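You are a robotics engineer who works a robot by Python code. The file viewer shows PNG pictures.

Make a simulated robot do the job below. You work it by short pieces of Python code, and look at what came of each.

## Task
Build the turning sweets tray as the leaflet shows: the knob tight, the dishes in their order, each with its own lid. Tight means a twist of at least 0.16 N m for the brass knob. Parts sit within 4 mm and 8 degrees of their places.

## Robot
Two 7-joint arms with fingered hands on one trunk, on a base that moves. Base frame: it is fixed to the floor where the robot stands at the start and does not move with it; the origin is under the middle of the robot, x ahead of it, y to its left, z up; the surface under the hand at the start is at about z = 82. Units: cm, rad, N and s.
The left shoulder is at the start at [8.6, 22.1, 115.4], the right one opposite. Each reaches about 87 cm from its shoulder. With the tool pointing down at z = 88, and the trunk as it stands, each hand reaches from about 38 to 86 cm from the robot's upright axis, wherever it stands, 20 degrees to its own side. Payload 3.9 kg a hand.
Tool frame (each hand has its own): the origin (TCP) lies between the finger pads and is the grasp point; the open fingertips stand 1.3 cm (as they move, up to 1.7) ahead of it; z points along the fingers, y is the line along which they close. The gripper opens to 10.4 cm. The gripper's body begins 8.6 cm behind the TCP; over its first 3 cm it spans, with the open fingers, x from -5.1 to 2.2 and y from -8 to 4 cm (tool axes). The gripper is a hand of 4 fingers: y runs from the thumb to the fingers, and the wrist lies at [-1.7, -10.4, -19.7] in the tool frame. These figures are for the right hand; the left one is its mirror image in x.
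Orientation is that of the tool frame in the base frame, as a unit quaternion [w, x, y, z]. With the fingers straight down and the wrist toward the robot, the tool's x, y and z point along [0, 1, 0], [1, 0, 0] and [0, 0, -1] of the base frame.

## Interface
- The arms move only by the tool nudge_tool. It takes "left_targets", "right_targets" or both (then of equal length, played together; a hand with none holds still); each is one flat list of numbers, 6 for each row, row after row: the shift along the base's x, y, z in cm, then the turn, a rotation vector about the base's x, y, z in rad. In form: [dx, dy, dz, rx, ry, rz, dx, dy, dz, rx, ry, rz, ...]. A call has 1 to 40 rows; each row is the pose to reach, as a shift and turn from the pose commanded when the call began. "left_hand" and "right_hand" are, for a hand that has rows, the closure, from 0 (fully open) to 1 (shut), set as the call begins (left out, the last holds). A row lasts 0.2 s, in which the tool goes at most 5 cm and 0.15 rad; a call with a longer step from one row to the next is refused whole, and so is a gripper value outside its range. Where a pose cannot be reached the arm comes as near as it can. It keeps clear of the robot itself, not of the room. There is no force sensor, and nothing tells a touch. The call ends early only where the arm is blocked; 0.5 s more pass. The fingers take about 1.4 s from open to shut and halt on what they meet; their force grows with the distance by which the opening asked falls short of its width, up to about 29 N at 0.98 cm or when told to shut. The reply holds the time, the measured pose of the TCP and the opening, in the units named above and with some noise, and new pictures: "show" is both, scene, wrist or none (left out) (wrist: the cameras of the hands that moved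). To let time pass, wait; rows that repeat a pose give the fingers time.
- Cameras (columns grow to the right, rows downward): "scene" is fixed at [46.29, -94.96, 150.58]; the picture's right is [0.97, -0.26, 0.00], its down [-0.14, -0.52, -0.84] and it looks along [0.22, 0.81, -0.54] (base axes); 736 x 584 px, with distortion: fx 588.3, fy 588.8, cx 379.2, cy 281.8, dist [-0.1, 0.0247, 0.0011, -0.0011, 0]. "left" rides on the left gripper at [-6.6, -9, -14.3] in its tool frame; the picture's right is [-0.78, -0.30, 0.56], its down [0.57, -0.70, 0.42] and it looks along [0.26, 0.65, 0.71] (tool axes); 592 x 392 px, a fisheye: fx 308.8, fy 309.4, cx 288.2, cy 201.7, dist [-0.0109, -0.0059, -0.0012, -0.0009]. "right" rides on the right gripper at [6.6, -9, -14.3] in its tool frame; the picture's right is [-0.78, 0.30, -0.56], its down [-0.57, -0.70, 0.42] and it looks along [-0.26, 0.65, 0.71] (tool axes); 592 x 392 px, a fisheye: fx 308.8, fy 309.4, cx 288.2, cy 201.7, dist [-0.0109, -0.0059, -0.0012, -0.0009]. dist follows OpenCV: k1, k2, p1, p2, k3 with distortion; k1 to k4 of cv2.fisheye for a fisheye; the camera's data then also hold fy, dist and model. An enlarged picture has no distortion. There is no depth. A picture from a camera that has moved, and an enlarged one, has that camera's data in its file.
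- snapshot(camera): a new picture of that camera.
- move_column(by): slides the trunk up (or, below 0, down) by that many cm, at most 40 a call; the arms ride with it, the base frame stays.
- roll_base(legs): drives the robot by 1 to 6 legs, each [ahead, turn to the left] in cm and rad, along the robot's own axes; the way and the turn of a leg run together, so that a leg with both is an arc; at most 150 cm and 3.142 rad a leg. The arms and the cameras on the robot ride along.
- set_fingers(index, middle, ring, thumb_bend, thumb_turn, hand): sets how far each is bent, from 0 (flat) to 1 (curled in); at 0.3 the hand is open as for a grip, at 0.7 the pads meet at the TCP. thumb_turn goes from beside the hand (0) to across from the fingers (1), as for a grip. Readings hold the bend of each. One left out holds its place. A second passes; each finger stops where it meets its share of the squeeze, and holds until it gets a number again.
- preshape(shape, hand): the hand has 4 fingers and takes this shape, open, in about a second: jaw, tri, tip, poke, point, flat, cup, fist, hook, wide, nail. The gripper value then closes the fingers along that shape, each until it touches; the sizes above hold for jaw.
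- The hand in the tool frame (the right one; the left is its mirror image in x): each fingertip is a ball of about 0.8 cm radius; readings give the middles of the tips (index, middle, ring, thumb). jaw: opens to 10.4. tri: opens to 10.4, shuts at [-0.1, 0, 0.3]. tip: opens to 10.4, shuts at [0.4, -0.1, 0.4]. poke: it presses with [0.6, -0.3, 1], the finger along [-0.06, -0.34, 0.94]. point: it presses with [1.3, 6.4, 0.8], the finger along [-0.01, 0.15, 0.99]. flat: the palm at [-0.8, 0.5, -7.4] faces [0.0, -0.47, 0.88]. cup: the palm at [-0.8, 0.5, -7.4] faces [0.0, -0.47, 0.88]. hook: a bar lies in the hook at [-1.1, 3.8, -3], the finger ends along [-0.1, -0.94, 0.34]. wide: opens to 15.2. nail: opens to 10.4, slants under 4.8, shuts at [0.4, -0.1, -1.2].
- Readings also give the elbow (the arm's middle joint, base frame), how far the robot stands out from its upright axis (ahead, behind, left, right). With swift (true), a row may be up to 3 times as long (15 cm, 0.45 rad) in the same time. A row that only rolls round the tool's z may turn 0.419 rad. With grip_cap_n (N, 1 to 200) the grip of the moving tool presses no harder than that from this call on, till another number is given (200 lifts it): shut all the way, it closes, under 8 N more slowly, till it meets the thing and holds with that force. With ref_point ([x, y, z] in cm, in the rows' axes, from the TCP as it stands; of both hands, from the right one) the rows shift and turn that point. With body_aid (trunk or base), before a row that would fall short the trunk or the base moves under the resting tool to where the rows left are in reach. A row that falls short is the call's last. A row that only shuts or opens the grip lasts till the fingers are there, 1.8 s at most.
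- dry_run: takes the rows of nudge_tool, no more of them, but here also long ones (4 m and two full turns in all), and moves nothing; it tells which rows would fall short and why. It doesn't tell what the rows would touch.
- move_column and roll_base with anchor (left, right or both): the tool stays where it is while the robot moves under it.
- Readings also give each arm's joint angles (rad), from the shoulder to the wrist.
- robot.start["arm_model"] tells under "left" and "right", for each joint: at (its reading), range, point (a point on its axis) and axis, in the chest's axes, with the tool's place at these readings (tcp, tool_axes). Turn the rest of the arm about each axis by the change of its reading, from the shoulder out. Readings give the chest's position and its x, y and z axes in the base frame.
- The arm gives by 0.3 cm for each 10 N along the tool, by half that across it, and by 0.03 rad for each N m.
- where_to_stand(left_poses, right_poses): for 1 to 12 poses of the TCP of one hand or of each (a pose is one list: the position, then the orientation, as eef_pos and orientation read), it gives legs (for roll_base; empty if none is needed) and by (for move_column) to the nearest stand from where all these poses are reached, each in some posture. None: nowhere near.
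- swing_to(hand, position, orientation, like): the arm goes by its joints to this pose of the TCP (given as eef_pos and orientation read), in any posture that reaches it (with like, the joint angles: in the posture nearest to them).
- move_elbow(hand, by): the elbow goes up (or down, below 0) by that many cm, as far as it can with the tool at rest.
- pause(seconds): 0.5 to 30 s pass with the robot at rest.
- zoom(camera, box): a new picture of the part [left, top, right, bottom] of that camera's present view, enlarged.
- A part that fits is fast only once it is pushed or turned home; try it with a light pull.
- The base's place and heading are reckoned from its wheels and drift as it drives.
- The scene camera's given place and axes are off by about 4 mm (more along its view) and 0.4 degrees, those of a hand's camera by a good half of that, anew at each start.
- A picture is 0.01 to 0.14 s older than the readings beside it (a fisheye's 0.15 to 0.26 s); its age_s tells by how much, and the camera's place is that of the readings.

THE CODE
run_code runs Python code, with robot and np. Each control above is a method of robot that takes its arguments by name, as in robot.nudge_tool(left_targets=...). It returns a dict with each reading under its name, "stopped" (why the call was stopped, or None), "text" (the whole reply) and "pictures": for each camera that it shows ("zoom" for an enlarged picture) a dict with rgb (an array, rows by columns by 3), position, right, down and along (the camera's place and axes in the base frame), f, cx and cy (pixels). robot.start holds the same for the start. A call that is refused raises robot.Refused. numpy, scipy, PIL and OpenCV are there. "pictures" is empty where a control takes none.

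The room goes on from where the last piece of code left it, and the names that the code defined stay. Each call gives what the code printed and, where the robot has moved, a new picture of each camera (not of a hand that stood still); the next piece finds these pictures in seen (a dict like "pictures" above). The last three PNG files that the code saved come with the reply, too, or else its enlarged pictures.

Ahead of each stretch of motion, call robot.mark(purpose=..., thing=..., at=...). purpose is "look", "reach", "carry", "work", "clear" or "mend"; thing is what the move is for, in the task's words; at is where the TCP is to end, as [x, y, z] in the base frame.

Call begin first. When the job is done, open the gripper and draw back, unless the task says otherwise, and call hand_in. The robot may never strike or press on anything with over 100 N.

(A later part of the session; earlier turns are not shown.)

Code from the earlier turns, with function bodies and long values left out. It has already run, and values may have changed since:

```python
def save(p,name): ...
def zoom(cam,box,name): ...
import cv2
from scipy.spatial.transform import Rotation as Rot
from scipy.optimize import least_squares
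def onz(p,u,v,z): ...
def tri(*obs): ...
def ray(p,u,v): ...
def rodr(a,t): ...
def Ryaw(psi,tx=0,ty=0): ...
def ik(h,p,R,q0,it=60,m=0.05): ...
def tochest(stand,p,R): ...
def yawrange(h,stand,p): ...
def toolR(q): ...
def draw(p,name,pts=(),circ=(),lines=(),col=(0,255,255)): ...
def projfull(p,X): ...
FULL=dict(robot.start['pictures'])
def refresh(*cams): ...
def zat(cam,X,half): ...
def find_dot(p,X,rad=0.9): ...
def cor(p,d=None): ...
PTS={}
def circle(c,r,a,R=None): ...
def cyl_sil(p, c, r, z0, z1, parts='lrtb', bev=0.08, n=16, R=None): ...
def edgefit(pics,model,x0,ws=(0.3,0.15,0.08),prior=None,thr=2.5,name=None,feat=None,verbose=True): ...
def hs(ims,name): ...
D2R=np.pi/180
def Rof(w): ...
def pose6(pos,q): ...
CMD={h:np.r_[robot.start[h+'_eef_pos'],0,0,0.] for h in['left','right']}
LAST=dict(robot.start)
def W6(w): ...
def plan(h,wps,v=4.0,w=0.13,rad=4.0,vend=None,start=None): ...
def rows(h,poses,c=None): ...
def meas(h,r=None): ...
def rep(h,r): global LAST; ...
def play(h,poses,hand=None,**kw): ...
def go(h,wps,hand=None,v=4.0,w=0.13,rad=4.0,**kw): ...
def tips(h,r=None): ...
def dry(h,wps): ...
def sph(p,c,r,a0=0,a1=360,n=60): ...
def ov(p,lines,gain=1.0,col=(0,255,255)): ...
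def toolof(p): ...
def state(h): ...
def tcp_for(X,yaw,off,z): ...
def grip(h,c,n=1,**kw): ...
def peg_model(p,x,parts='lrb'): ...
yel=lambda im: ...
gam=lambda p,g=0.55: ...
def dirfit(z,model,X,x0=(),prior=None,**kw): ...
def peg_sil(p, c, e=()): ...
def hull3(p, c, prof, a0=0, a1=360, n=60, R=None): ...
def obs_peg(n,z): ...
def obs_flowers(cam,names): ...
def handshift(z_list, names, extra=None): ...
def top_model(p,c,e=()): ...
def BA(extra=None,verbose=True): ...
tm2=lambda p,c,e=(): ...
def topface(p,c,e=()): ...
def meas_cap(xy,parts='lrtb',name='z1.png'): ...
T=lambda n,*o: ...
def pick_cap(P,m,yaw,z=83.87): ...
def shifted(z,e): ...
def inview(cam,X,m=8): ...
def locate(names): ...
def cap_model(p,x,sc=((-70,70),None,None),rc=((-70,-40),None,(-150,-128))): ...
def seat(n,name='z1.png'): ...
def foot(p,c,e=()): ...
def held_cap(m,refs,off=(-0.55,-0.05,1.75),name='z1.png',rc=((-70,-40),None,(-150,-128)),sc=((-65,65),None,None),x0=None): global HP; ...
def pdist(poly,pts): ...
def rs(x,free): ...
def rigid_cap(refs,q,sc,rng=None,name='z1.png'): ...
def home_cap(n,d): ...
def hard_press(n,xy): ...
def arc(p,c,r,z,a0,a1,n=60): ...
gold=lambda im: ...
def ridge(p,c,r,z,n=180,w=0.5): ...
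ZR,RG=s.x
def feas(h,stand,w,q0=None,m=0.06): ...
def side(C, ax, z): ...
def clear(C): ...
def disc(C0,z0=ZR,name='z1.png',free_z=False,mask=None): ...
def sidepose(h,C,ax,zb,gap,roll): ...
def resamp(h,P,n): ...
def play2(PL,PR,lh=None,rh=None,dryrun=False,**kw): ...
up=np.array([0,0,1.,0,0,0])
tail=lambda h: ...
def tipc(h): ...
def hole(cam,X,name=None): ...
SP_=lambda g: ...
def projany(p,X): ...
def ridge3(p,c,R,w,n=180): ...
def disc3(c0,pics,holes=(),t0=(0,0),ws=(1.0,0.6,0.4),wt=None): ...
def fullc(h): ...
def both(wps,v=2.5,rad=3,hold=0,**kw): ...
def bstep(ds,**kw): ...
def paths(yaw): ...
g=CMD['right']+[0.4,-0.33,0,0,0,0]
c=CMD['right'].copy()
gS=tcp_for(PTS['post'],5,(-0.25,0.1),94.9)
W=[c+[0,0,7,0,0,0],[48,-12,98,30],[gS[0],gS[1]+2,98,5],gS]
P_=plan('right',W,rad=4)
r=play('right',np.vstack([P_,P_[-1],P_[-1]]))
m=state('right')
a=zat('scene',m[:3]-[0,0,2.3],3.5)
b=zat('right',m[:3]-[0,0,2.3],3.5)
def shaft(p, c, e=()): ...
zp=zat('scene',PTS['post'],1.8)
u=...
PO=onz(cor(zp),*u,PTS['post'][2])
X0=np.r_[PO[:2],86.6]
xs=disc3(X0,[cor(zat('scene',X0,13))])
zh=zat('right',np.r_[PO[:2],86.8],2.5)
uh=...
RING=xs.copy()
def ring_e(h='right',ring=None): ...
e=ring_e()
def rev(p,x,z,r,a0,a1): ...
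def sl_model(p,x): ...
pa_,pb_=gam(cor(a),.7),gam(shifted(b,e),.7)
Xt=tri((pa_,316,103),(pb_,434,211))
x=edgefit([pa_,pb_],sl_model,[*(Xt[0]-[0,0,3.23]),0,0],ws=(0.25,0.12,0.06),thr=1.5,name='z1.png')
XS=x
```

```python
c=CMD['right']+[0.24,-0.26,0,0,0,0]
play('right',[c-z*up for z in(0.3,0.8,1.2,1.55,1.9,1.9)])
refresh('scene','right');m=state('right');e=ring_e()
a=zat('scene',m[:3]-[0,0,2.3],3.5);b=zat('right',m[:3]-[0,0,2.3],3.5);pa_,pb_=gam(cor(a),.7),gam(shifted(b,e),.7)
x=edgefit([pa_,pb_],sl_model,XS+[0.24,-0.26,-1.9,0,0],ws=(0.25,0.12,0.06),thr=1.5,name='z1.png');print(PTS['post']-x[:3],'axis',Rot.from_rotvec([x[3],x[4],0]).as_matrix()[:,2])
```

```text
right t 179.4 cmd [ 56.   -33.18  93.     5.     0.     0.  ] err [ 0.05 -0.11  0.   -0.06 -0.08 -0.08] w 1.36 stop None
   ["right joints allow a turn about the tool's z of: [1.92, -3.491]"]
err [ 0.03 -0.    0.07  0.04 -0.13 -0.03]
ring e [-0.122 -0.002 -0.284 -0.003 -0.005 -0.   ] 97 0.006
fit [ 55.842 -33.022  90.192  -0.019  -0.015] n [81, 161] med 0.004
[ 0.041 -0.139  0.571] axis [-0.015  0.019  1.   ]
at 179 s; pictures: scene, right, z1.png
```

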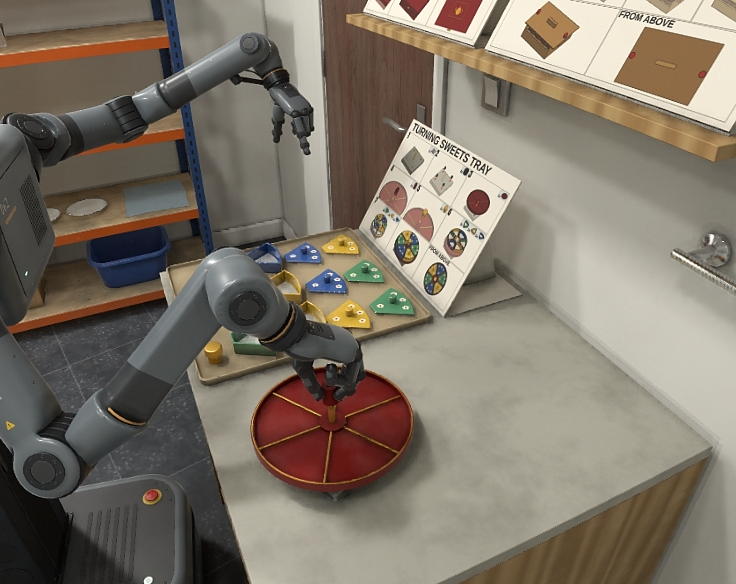

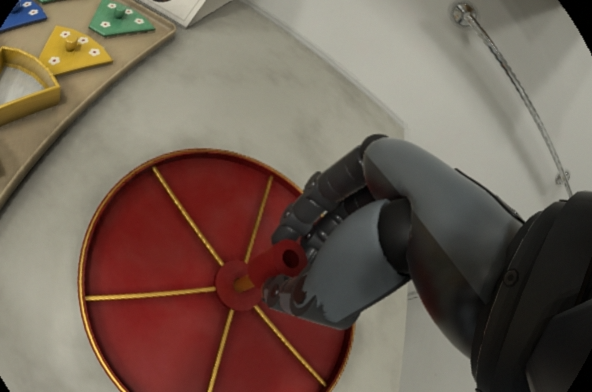

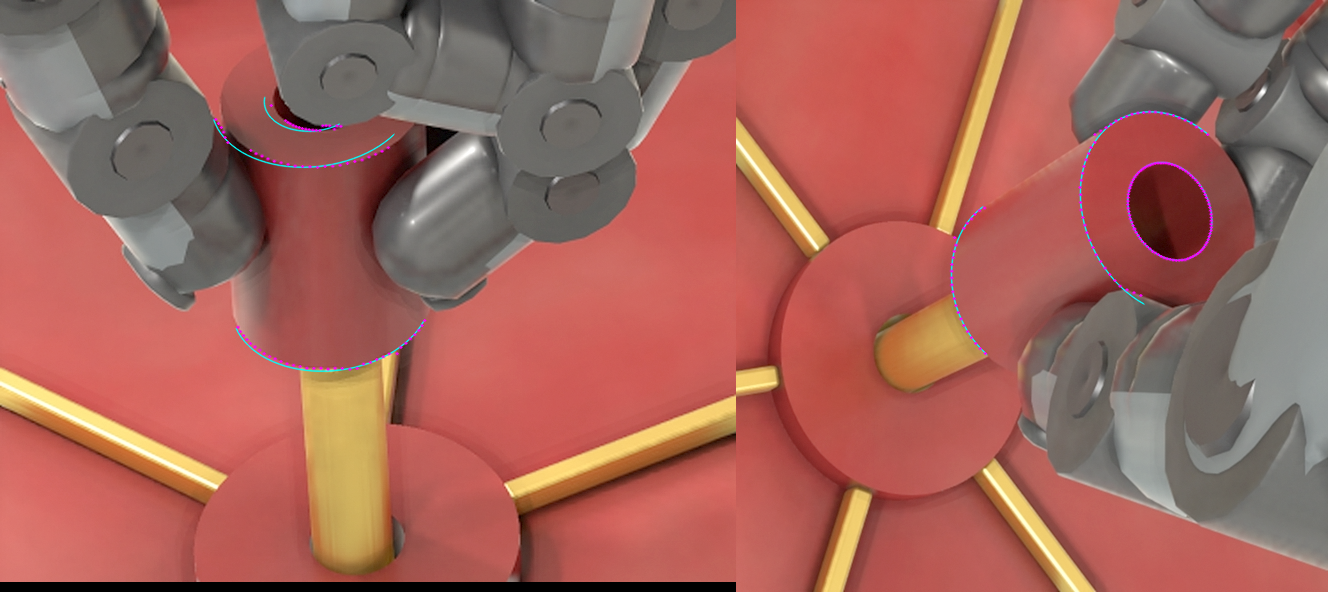

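```python
c=CMD['right']+[-0.02,-0.08,0,0,0,0]
r=play('right',[c-z*up for z in(0.35,0.8,1.5,2.3,3.1,3.7,4.1,4.45,4.45)]);print(r['right_fingertips'])
refresh('scene','right');m=state('right')
a=zat('scene',[55.9,-33.15,88.3],3.5);b=zat('right',[55.9,-33.15,88.3],3.5);pa_=gam(cor(a),.7)
x0=[55.88,-33.16,86.17,0,0]
hs([ov(pa_,sl_model(pa_,x0)),gam(b,.7)],'z1.png')
```

```text
right t 181.4 cmd [ 55.98 -33.26  88.55   5.     0.     0.  ] err [ 0.14 -0.02  0.36 -0.06 -0.48 -0.18] w 1.41 stop None
   ["right joints allow a turn about the tool's z of: [2.094, -3.491]"]
[[0.84, 1.38, 0.44], [-1.05, 0.87, 0.42], [-3.07, -0.39, -6.54], [-0.02, -1.9, 0.17]]
err [ 0.04 -0.04  0.49 -0.14 -0.47 -0.09]
at 181 s; pictures: scene, right, z1.png
```

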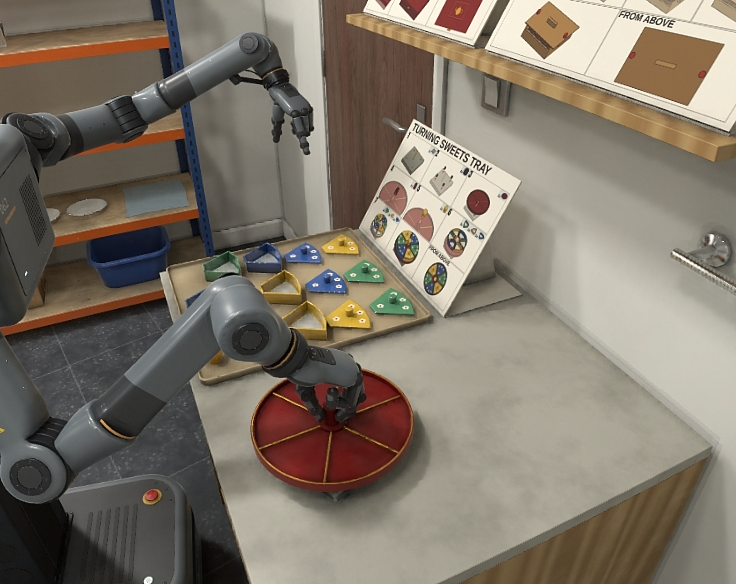

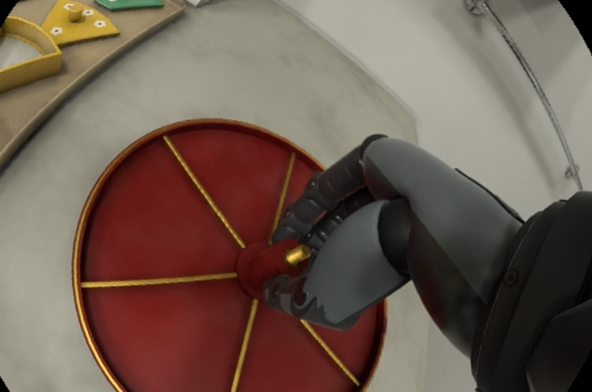

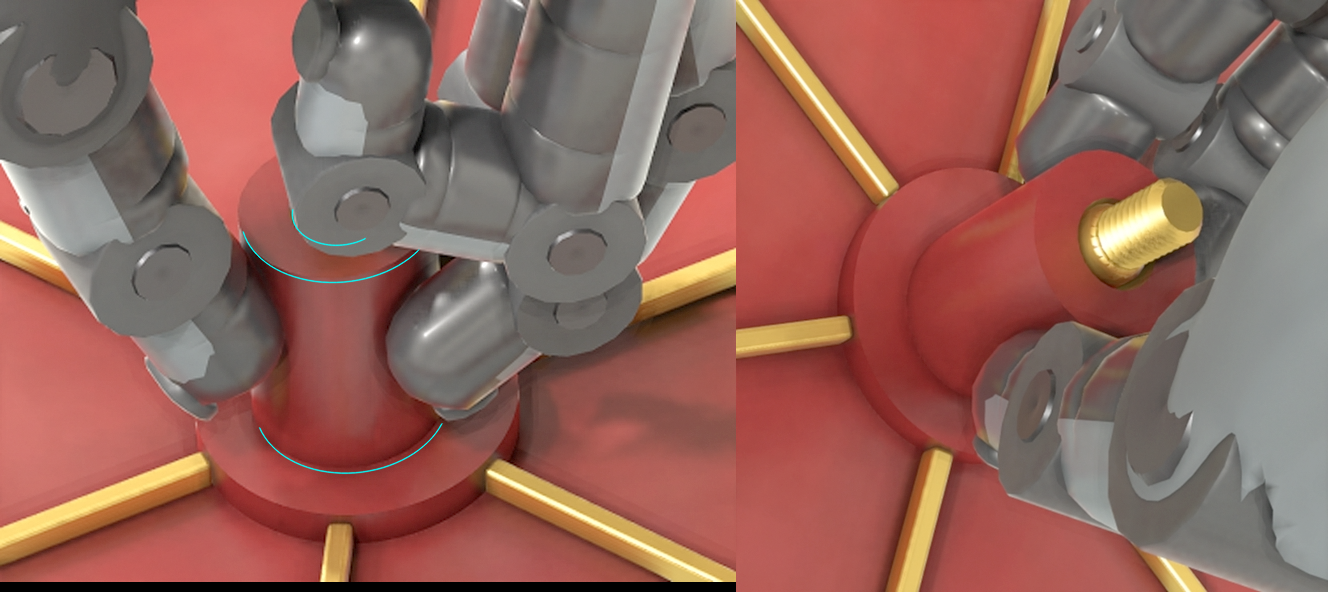

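```python
e=ring_e();pb_=gam(shifted(b,e),.7)
def hubm(p,x):return [arc(p,x,2.02,x[2],-85,80)] if p['cam']=='scene' else [arc(p,x,2.02,x[2],-130,50)]
xh=edgefit([pa_,pb_],hubm,[55.94,-33.09,86.18],ws=(0.12,0.06),thr=1.2,name='z1.png')
def topm(p,x):return [arc(p,x,1.2,x[2],-80,45)] if p['cam']=='scene' else [arc(p,x,1.2,x[2],-140,40),arc(p,x,0.577,x[2],-90,90)]
xt=edgefit([pa_,pb_],topm,[55.88,-33.16,89.42],ws=(0.12,0.06),thr=1.2,name='z2.png');print('sleeve top over hub',xt[2]-xh[2])
a3=zat('scene',[55.9,-33.15,86.3],1.5);save(gam(a3,.6),'z3.png')
```

```text
ring e [-0.077 -0.019 -0.238 -0.003 -0.002 -0.   ] 89 0.005
fit [ 55.921 -33.13   86.257] n [60, 60] med 0.01
fit [ 55.82  -33.135  89.456] n [59, 117] med 0.006
sleeve top over hub 3.199029958937274
at 181 s; pictures: z1.png, z2.png, z3.png
```

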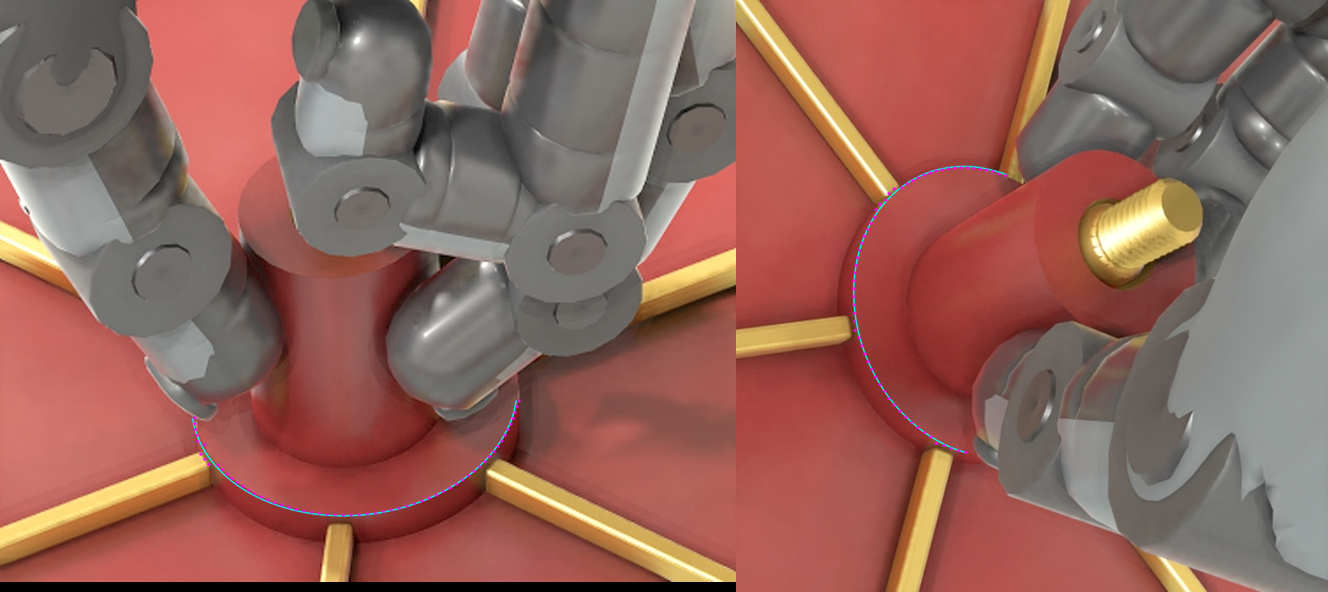

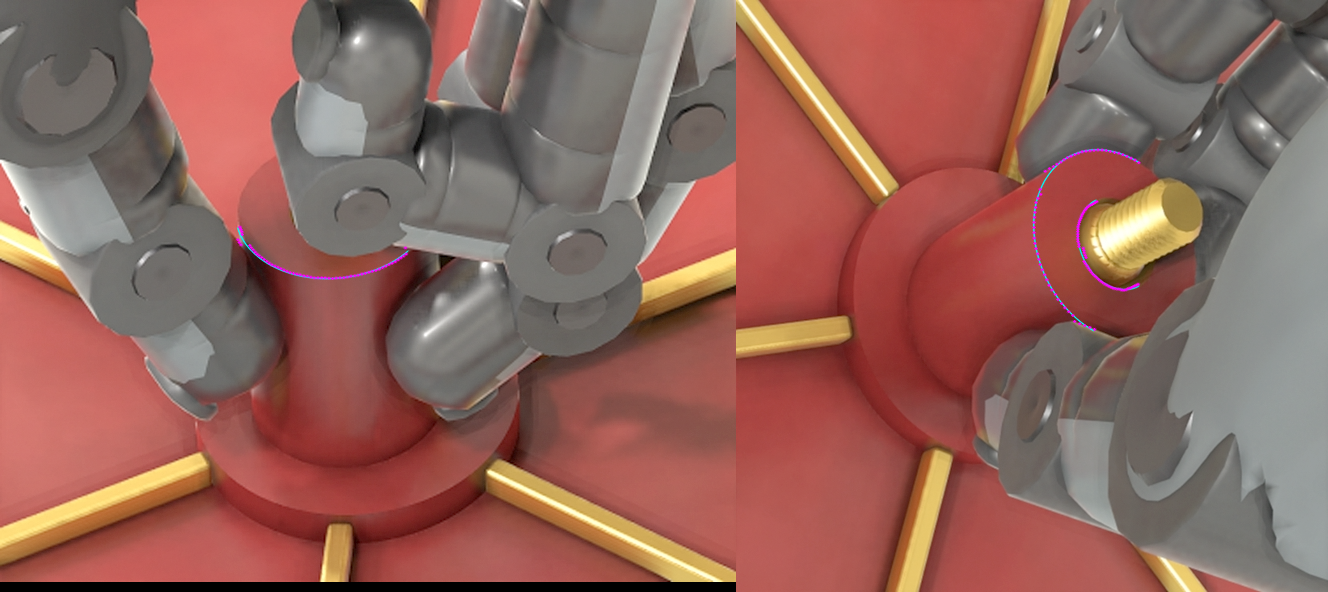

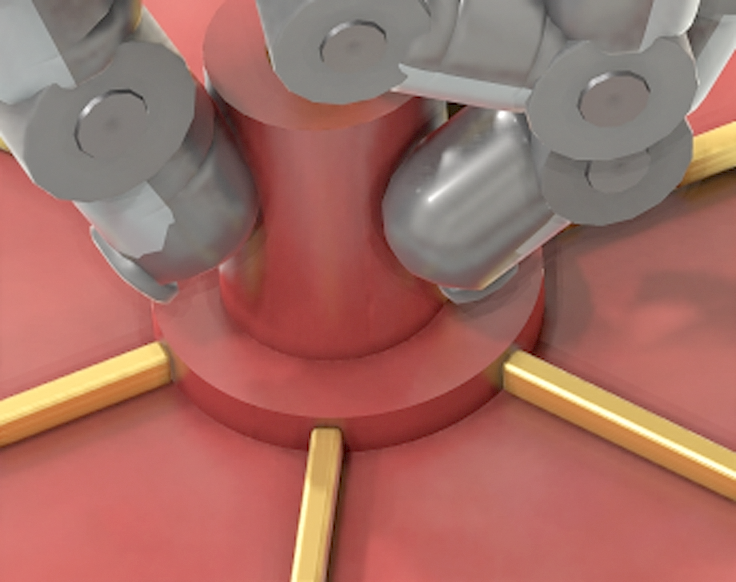

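```python
zz=cor(zat('scene',[55.9,-33.1,86],13))
y=edgefit([zz],lambda p,x:[arc(p,x,x[2],x[3],-80,80,100),arc(p,x,x[2],x[4],100,150,30),arc(p,x,x[2],x[4],210,260,30)],[55.93,-33.11,12.03,85.2,86.65],ws=(0.2,0.1,0.06),name='z1.png',prior=lambda x:[(x[1]+33.12)/0.01])
zq=cor(zat('scene',[54,-45,85.6],2.5))
Cc=np.array([55.93,-33.12])
hs([ov(gam(zq,.7),[arc(zq,Cc,12.03,z,-20,20) for z in(85.07,86.67)]),gam(zq,.7)],'z2.png')
for nm,r_,z_ in[('bottom',12.03,85.2),('top outer',12.03,86.65),('top inner',11.68,86.65)]:
    print(nm,edgefit([gam(zq,.7)],lambda p,x:[arc(p,Cc,r_,x[0],-10,10)],[z_],ws=(0.12,0.06),verbose=False))
```

```text
fit [ 55.941 -33.12   12.061  85.252  86.7  ] n [159] med 0.003
bottom [85.171]
top outer [86.702]
top inner [86.6]
at 181 s; pictures: z1.png, z2.png
```

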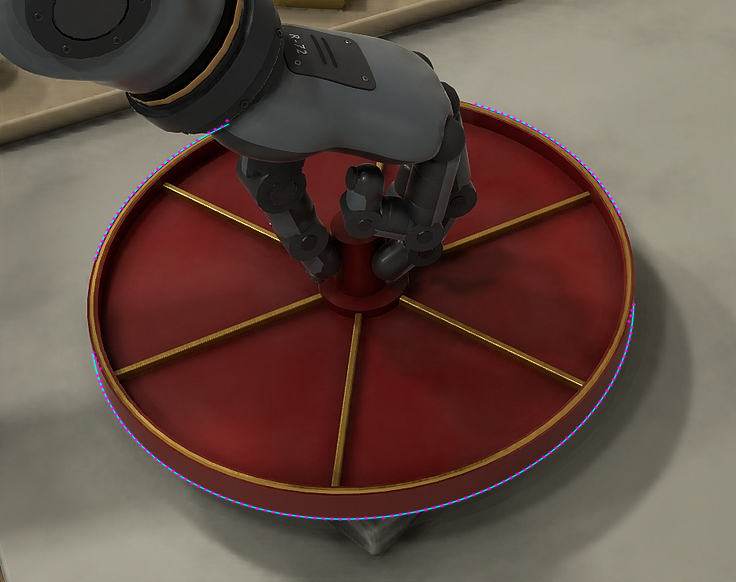

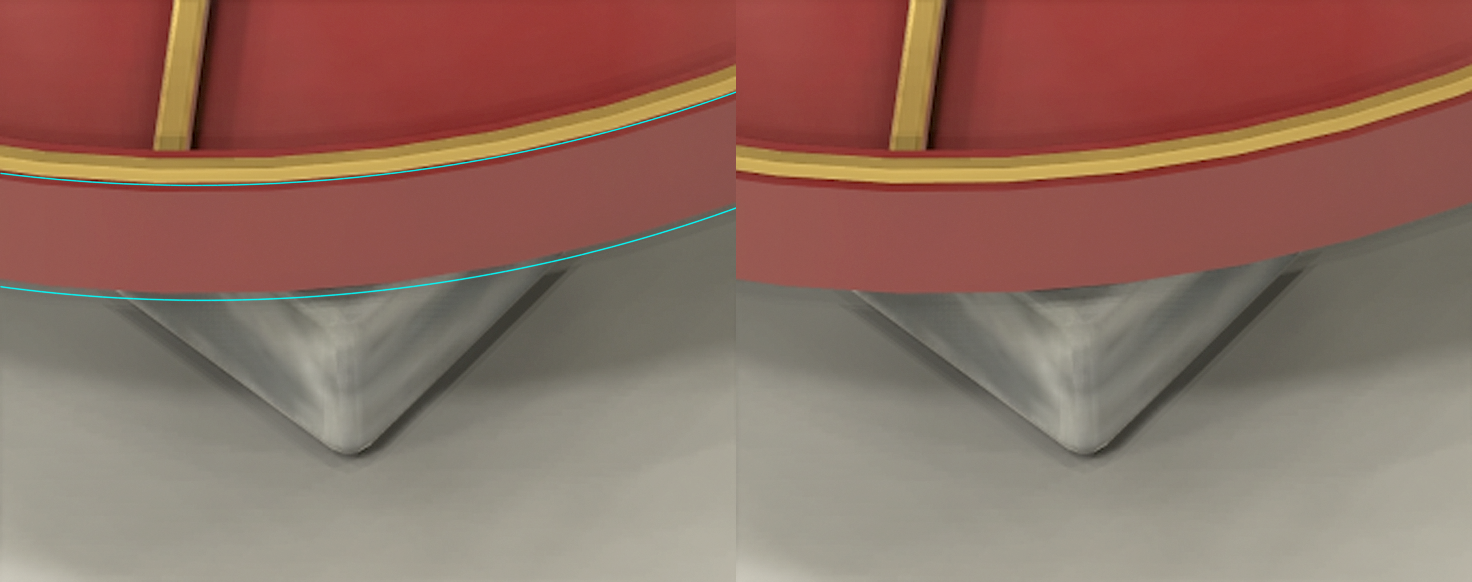

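```python
refresh('scene','left','right')
save(FULL['scene'],'a.png');hs([FULL['left'],FULL['right']],'b.png')
print(LAST['text'])
```

```text
time: 181.4
left_eef_pos: [61.87, 40.27, 103.79]
left_orientation: [0.001, 0.953, 0.302, 0.002]
left_width: 10.34
left_shape: tip
left_bend: [0.31, 0.93, 0.95, 0.3, 0.97]
left_fingertips: [[-1.15, 5.75, 0.29], [1.06, -0.49, -4.66], [2.94, -0.72, -5.38], [-0.05, -5.97, 0.07]]
left_joint angles: [0.819, 1.196, -0.272, 1.36, 1.709, -1.541, -0.707]
left_elbow: [24.11, 46.32, 111.69]
right_eef_pos: [56.12, -33.28, 88.91]
right_orientation: [0.004, 0.676, 0.737, 0.002]
right_width: 1.41
right_shape: tri
right_bend: [0.65, 0.7, 1.0, 0.61, 1.0]
right_fingertips: [[0.84, 1.38, 0.44], [-1.05, 0.87, 0.42], [-3.07, -0.39, -6.54], [-0.02, -1.9, 0.17]]
right_joint angles: [0.213, 0.396, 0.106, 2.025, 0.421, -1.578, 0.065]
right_elbow: [16.37, -33.17, 89.61]
right joints allow a turn about the tool's z of: [2.094, -3.491]
trunk travel left (down, up): [-60.0, 34.0]
robot x, y, heading: [0.26, -0.48, -0.002]
stands out: [67.7, 23.5, 54.8, 39.9]
chest position: [-0.07, 0.03, 114.79]
chest axes: [[1.0, -0.0001, 0.0006], [0.0001, 1.0, -0.0005], [-0.0006, 0.0005, 1.0]]
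at 181 s; pictures: a.png, b.png
```

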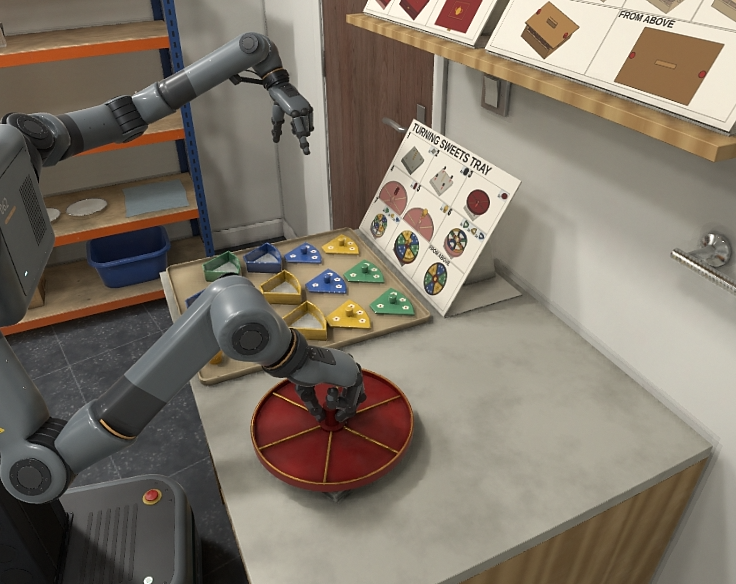

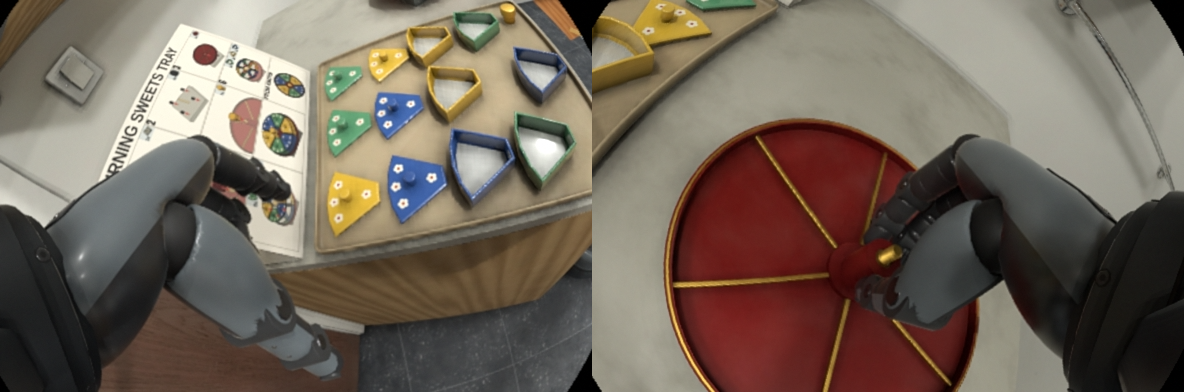

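```python
z1=zoom('scene',[355,115,530,320],'l1.png')
z2=zat('right',[55.9,-33.16,88.5],5);z3=zat('scene',[55.9,-33.16,88.5],6)
hs([gam(z2,0.7),gam(z3,0.7)],'b.png')
```

```text
l1.png (582, 736, 3) {'position': array([ 46.29, -94.96, 150.58]), 'right': array([ 0.966, -0.259,  0.   ]), 'down': array([-0.139, -0.519, -0.844]), 'along': array([ 0.218,  0.815, -0.537]), 'f': 1648.8, 'cx': 187.2, 'cy': 474.6, 'age_s': 0.039}
at 181 s; pictures: l1.png, b.png
```

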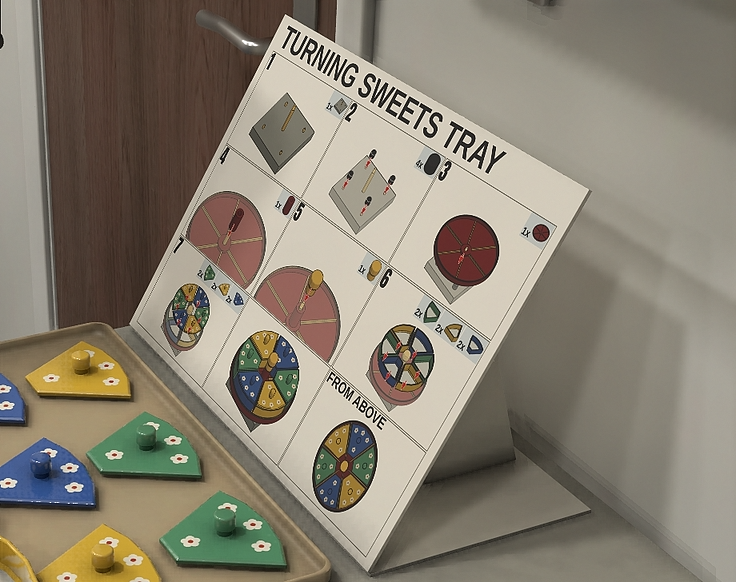

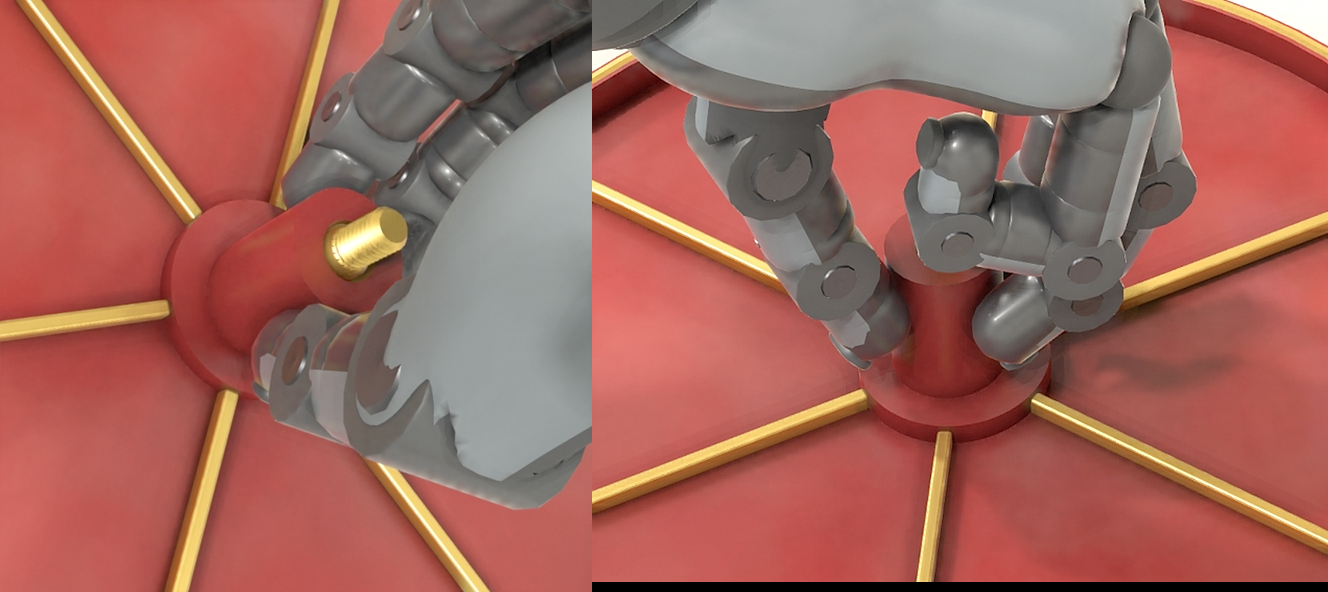

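```python
refresh('scene','right')
b0=zat('scene',[53.5,-44,85.6],3.5);s0=zat('right',[55.9,-33.16,89.6],1.8);r0=zat('scene',[55.9,-33.16,86.8],3.0)
robot.mark(purpose='work',thing='red sleeve',at=[55.98,-33.26,88.0])
c=CMD['right'].copy()
play('right',[[c[0],c[1],z,5] for z in (88.3,88.0,88.0,88.0,88.0)],hand=1.0,grip_cap_n=25)
refresh('scene','right')
b1=zat('scene',[53.5,-44,85.6],3.5);s1=zat('right',[55.9,-33.16,89.6],1.8);r1=zat('scene',[55.9,-33.16,86.8],3.0)
hs([gam(b0),gam(b1)],'a.png');hs([gam(s0),gam(s1)],'b.png');hs([gam(r0),gam(r1)],'c.png')
def pc(a,b):
    A_=cv2.cvtColor(a['rgb'],cv2.COLOR_RGB2GRAY).astype(np.float32);B_=cv2.cvtColor(b['rgb'],cv2.COLOR_RGB2GRAY).astype(np.float32)
    return cv2.phaseCorrelate(A_,B_),a['f']
print(pc(b0,b1))
```

```text
right t 182.4 cmd [ 55.98 -33.26  88.     5.     0.     0.  ] err [-0.   -0.22  0.77 -0.22 -0.8  -0.36] w 1.15 stop None
   ["right joints allow a turn about the tool's z of: [2.094, -3.491]"]
(((0.03866214300870752, -0.5734398559492888), 0.9600911352539062), 6606.6)
at 182 s; pictures: scene, a.png, b.png, c.png
```

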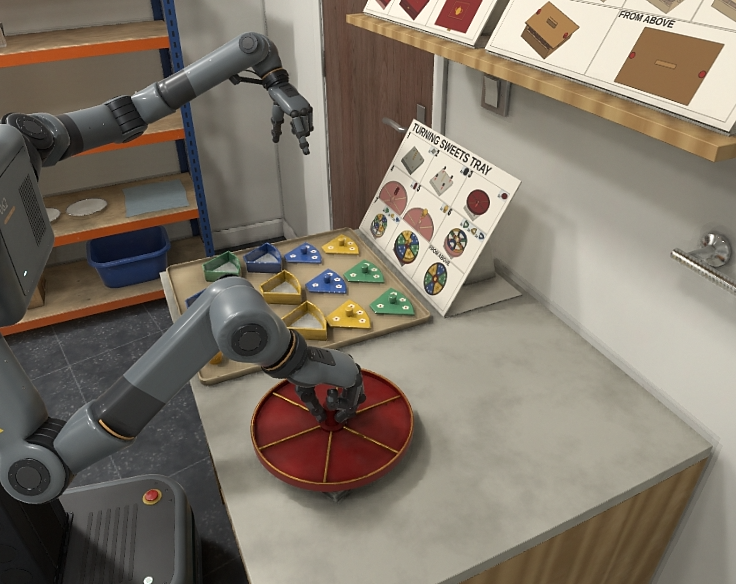

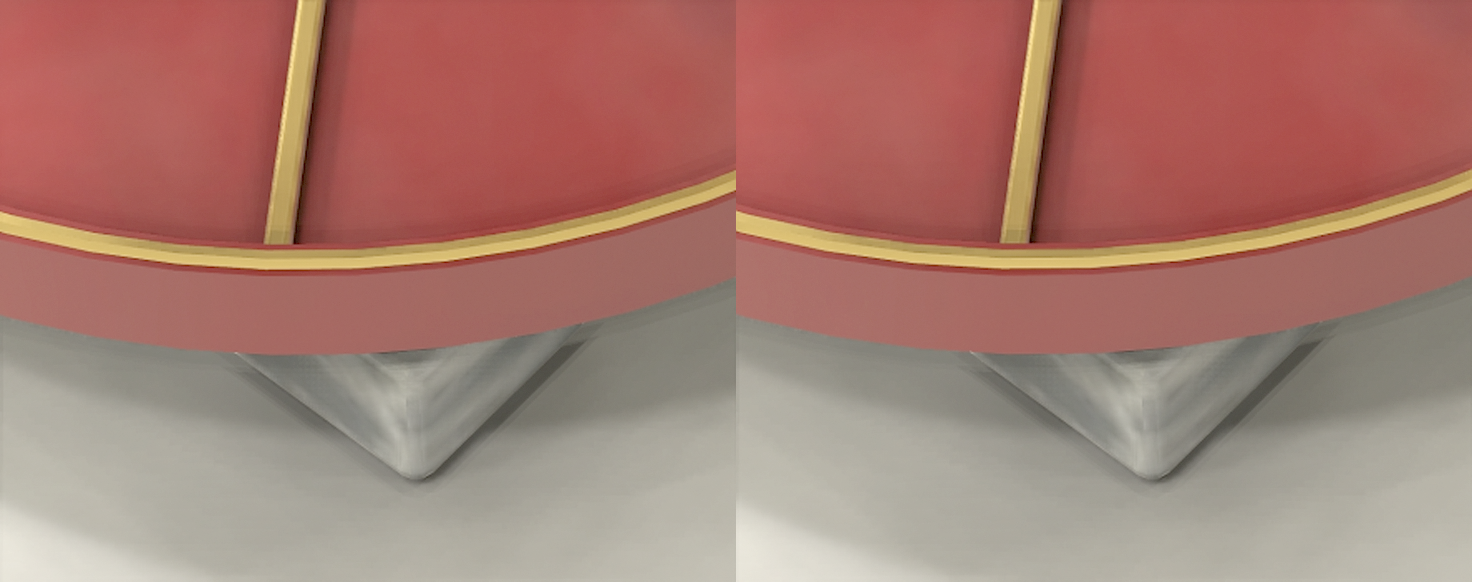

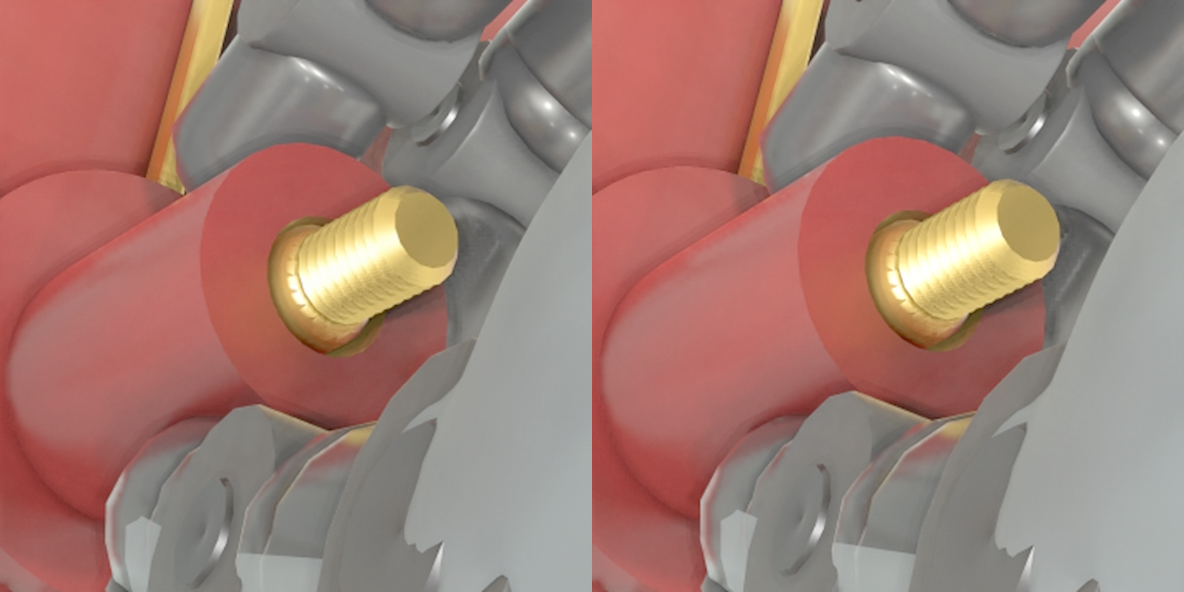

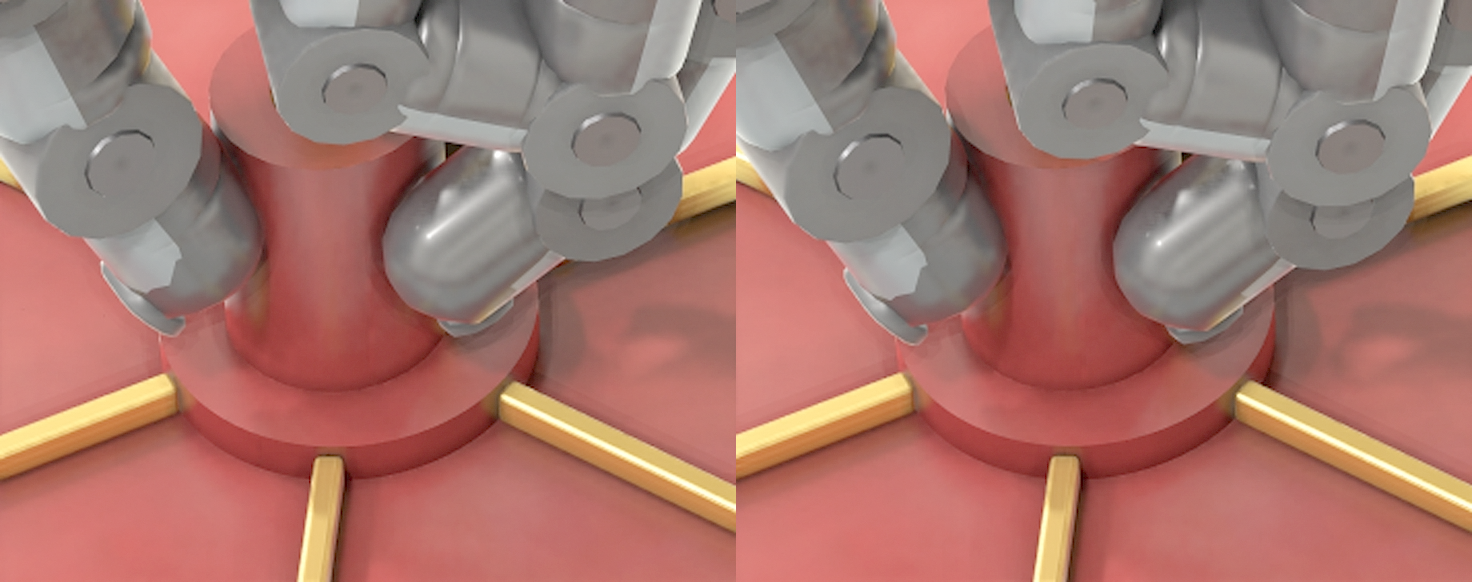

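```python
KN=np.array([39.04,-8.97,85.16])
st=(0,0,0,114.8)
print(yawrange('right',st,[39.0,-9,85.0]),yawrange('right',st,[39.0,-9,92.0]),yawrange('right',st,[55.9,-33.2,92.0]))
c=CMD['right']
for yw in (90,105,120):
    dry('right',[[c[0],c[1],96,5],[48,-18,96,yw*0.6],[39.2,-9,93,yw],[39.2,-9,85,yw]])
zk=zat('left',KN-[0,0,1.5],4);zs=zat('scene',KN-[0,0,1.5],4)
hs([zk,zs],'a.png')
```

```text
[-60, 220] None [-140, 190]
[39.2, -9, 85, 90] every row is in reach
[39.2, -9, 85, 105] every row is in reach
[39.2, -9, 85, 120] every row is in reach
at 182 s; pictures: scene, a.png
```

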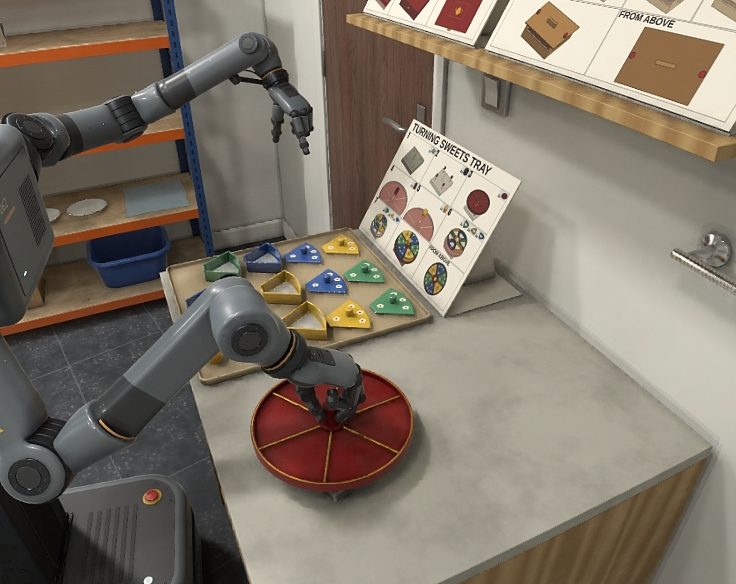

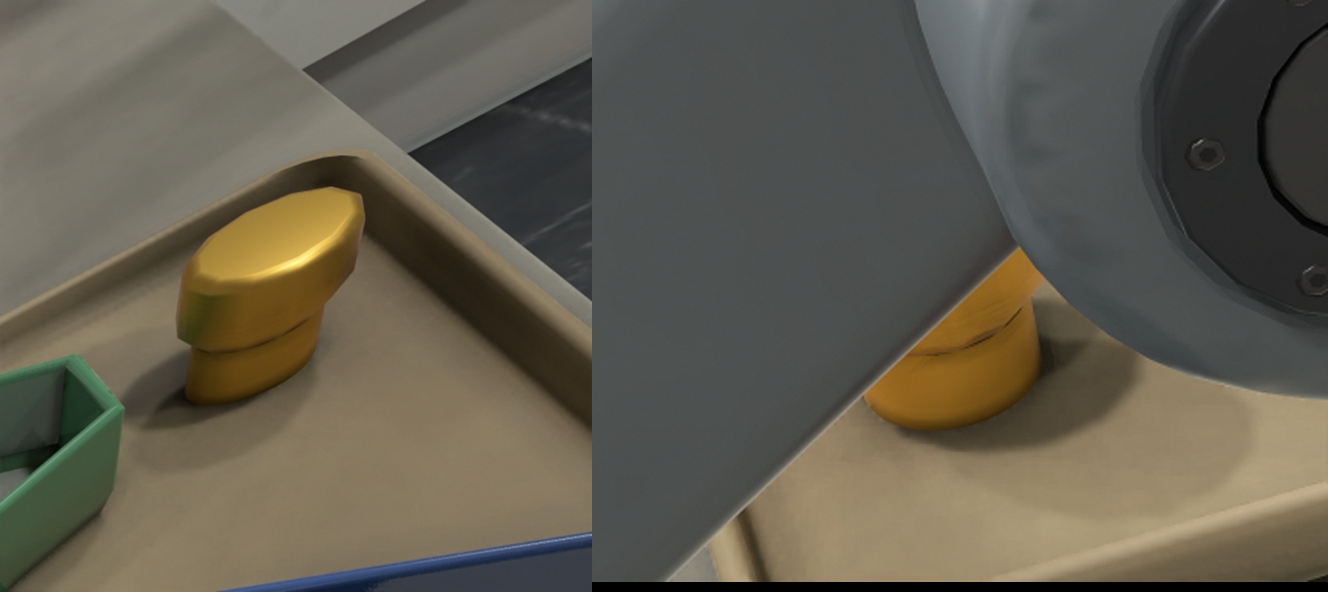

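```python
c=CMD['right'].copy()
robot.mark(purpose='clear',thing='red sleeve',at=[c[0],c[1],95])
play('right',[[c[0],c[1],z,5] for z in (88.5,88.9,88.95,88.95)],hand=0.54,grip_cap_n=10)
robot.mark(purpose='reach',thing='brass knob',at=[39.0,-9,89.5])
t=tcp_for(KN,100,(-0.2,0.05),89.5)
P=plan('right',[[c[0],c[1],95.5,5],[49,-18,95.5,60],[t[0],t[1],93,100],t],v=4,w=0.14,rad=2.5)
print(len(P),P[:6].round(1))
play('right',list(P)+[P[-1]]*2)
refresh('scene','left','right')
zk=zat('left',KN-[0,0,1.5],5);zs=zat('scene',KN-[0,0,1.5],5);zr=zat('right',KN-[0,0,1.5],5)
hs([zr,zs],'a.png');print(LAST['right_elbow'],LAST['right_joint angles'],LAST['right_fingertips'])
```

```text
right t 183.7 cmd [ 55.98 -33.26  88.95   5.     0.     0.  ] err [-0.03  0.05  0.    0.11 -0.16 -0.01] w 4.48 stop None
   ["right joints allow a turn about the tool's z of: [2.094, -3.491]"]
16 [[ 56.  -33.3  90.5   5.    0.    0. ]
 [ 55.9 -33.   94.3   5.8   0.    0. ]
 [ 54.9 -30.9  95.5  13.4   0.    0. ]
 [ 53.9 -28.8  95.5  21.1   0.    0. ]
 [ 53.  -26.6  95.5  28.8   0.    0. ]
 [ 52.  -24.5  95.5  36.5   0.    0. ]]
right t 187.4 cmd [ 38.85  -9.05  89.5  100.     0.     0.  ] err [-0.33  0.26  0.08 -0.13  0.02 -0.23] w 4.79 stop None
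   ["right joints allow a turn about the tool's z of: [0.524, -2.967]"]
[17.99, -39.7, 93.85] [0.286, 0.702, -0.335, 2.37, 1.398, -1.653, -0.625] [[1.05, 3.01, 0.45], [-1.12, 3.2, 0.41], [-3.06, -0.73, -5.38], [-0.03, -3.33, 0.18]]
at 187 s; pictures: scene, right, a.png
```

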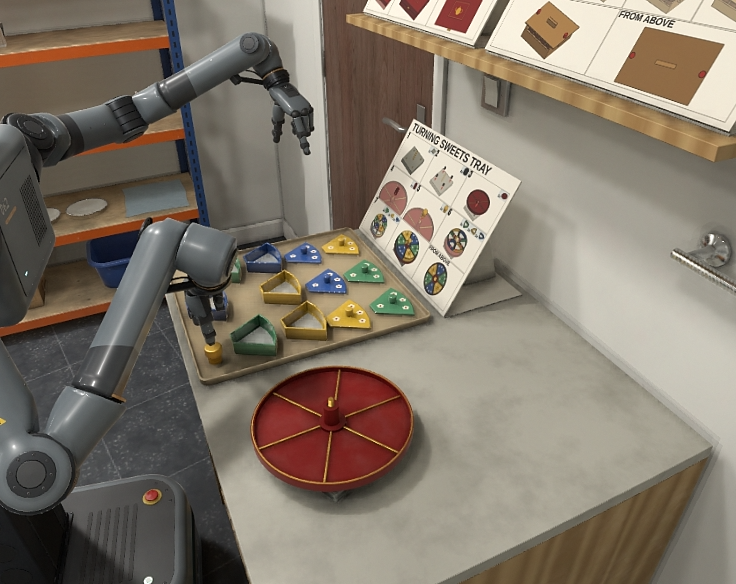

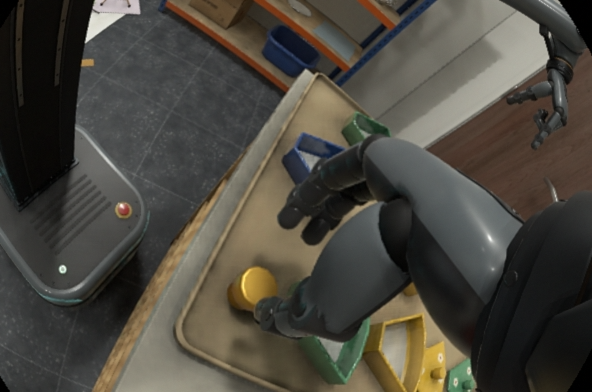

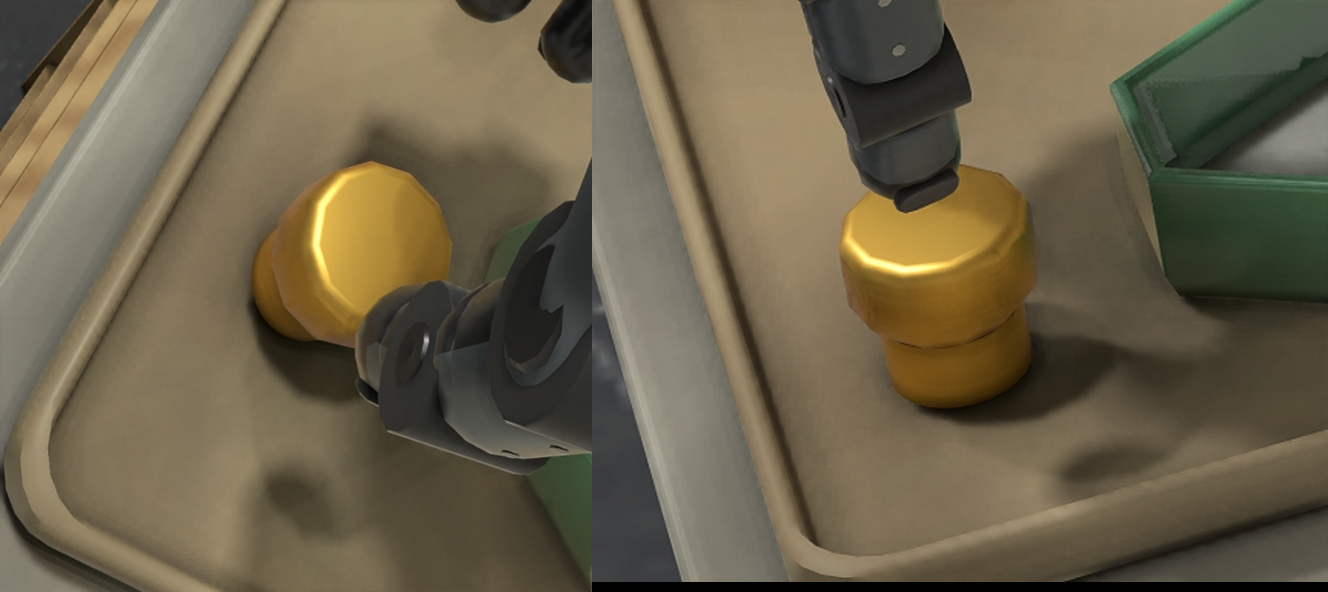

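```python
zk1=zat('right',KN-[0,0,1.5],2.8);zk2=zat('scene',KN-[0,0,1.5],2.8);zk3=zat('left',KN-[0,0,1.5],2.8)
zpost=zat('scene',[55.9,-33.16,89],3.0);ztt=zat('scene',[55.9,-33.16,86],13)
zG1=zat('scene',[46,-6,84],6.5);zY1=zat('scene',[56,-4,84],6.5);zY2=zat('scene',[53,8.5,84],6.5);zB2=zat('scene',[50.5,22,84],6.5)
zLy1=zat('scene',[64.8,-2.6,83],6);zLg1=zat('scene',[74.3,-0.7,83],6);zLb1=zat('scene',[63,10.4,83],6);zLg2=zat('scene',[71.6,12.2,83],6);zLb2=zat('scene',[60.1,23.8,83],6);zLy2=zat('scene',[69.3,25.4,83],6)
def knob_lines(p,x,R=None):
    c=np.array(x[:3]);R=np.eye(3) if R is None else R
    L=[]
    for z,r in ((0.05,1.2),(1.55,1.2)):L.append(circle([0,0,z],r,np.linspace(0,2*np.pi,40))@R.T+c)
    for z,r in ((1.7,1.65),(2.92,1.65),(3.1,1.45)):L.append(circle([0,0,z],r,np.linspace(0,2*np.pi,40))@R.T+c)
    return L
x0=[39.04,-8.97,82.08]
hs([ov(cor(z),knob_lines(cor(z),x0)) for z in (zk1,zk2,zk3)],'a.png')
hs([zG1,zY1],'b.png');hs([zLy1,zLg1],'c.png')
```

```text
at 187 s; pictures: a.png, b.png, c.png
```

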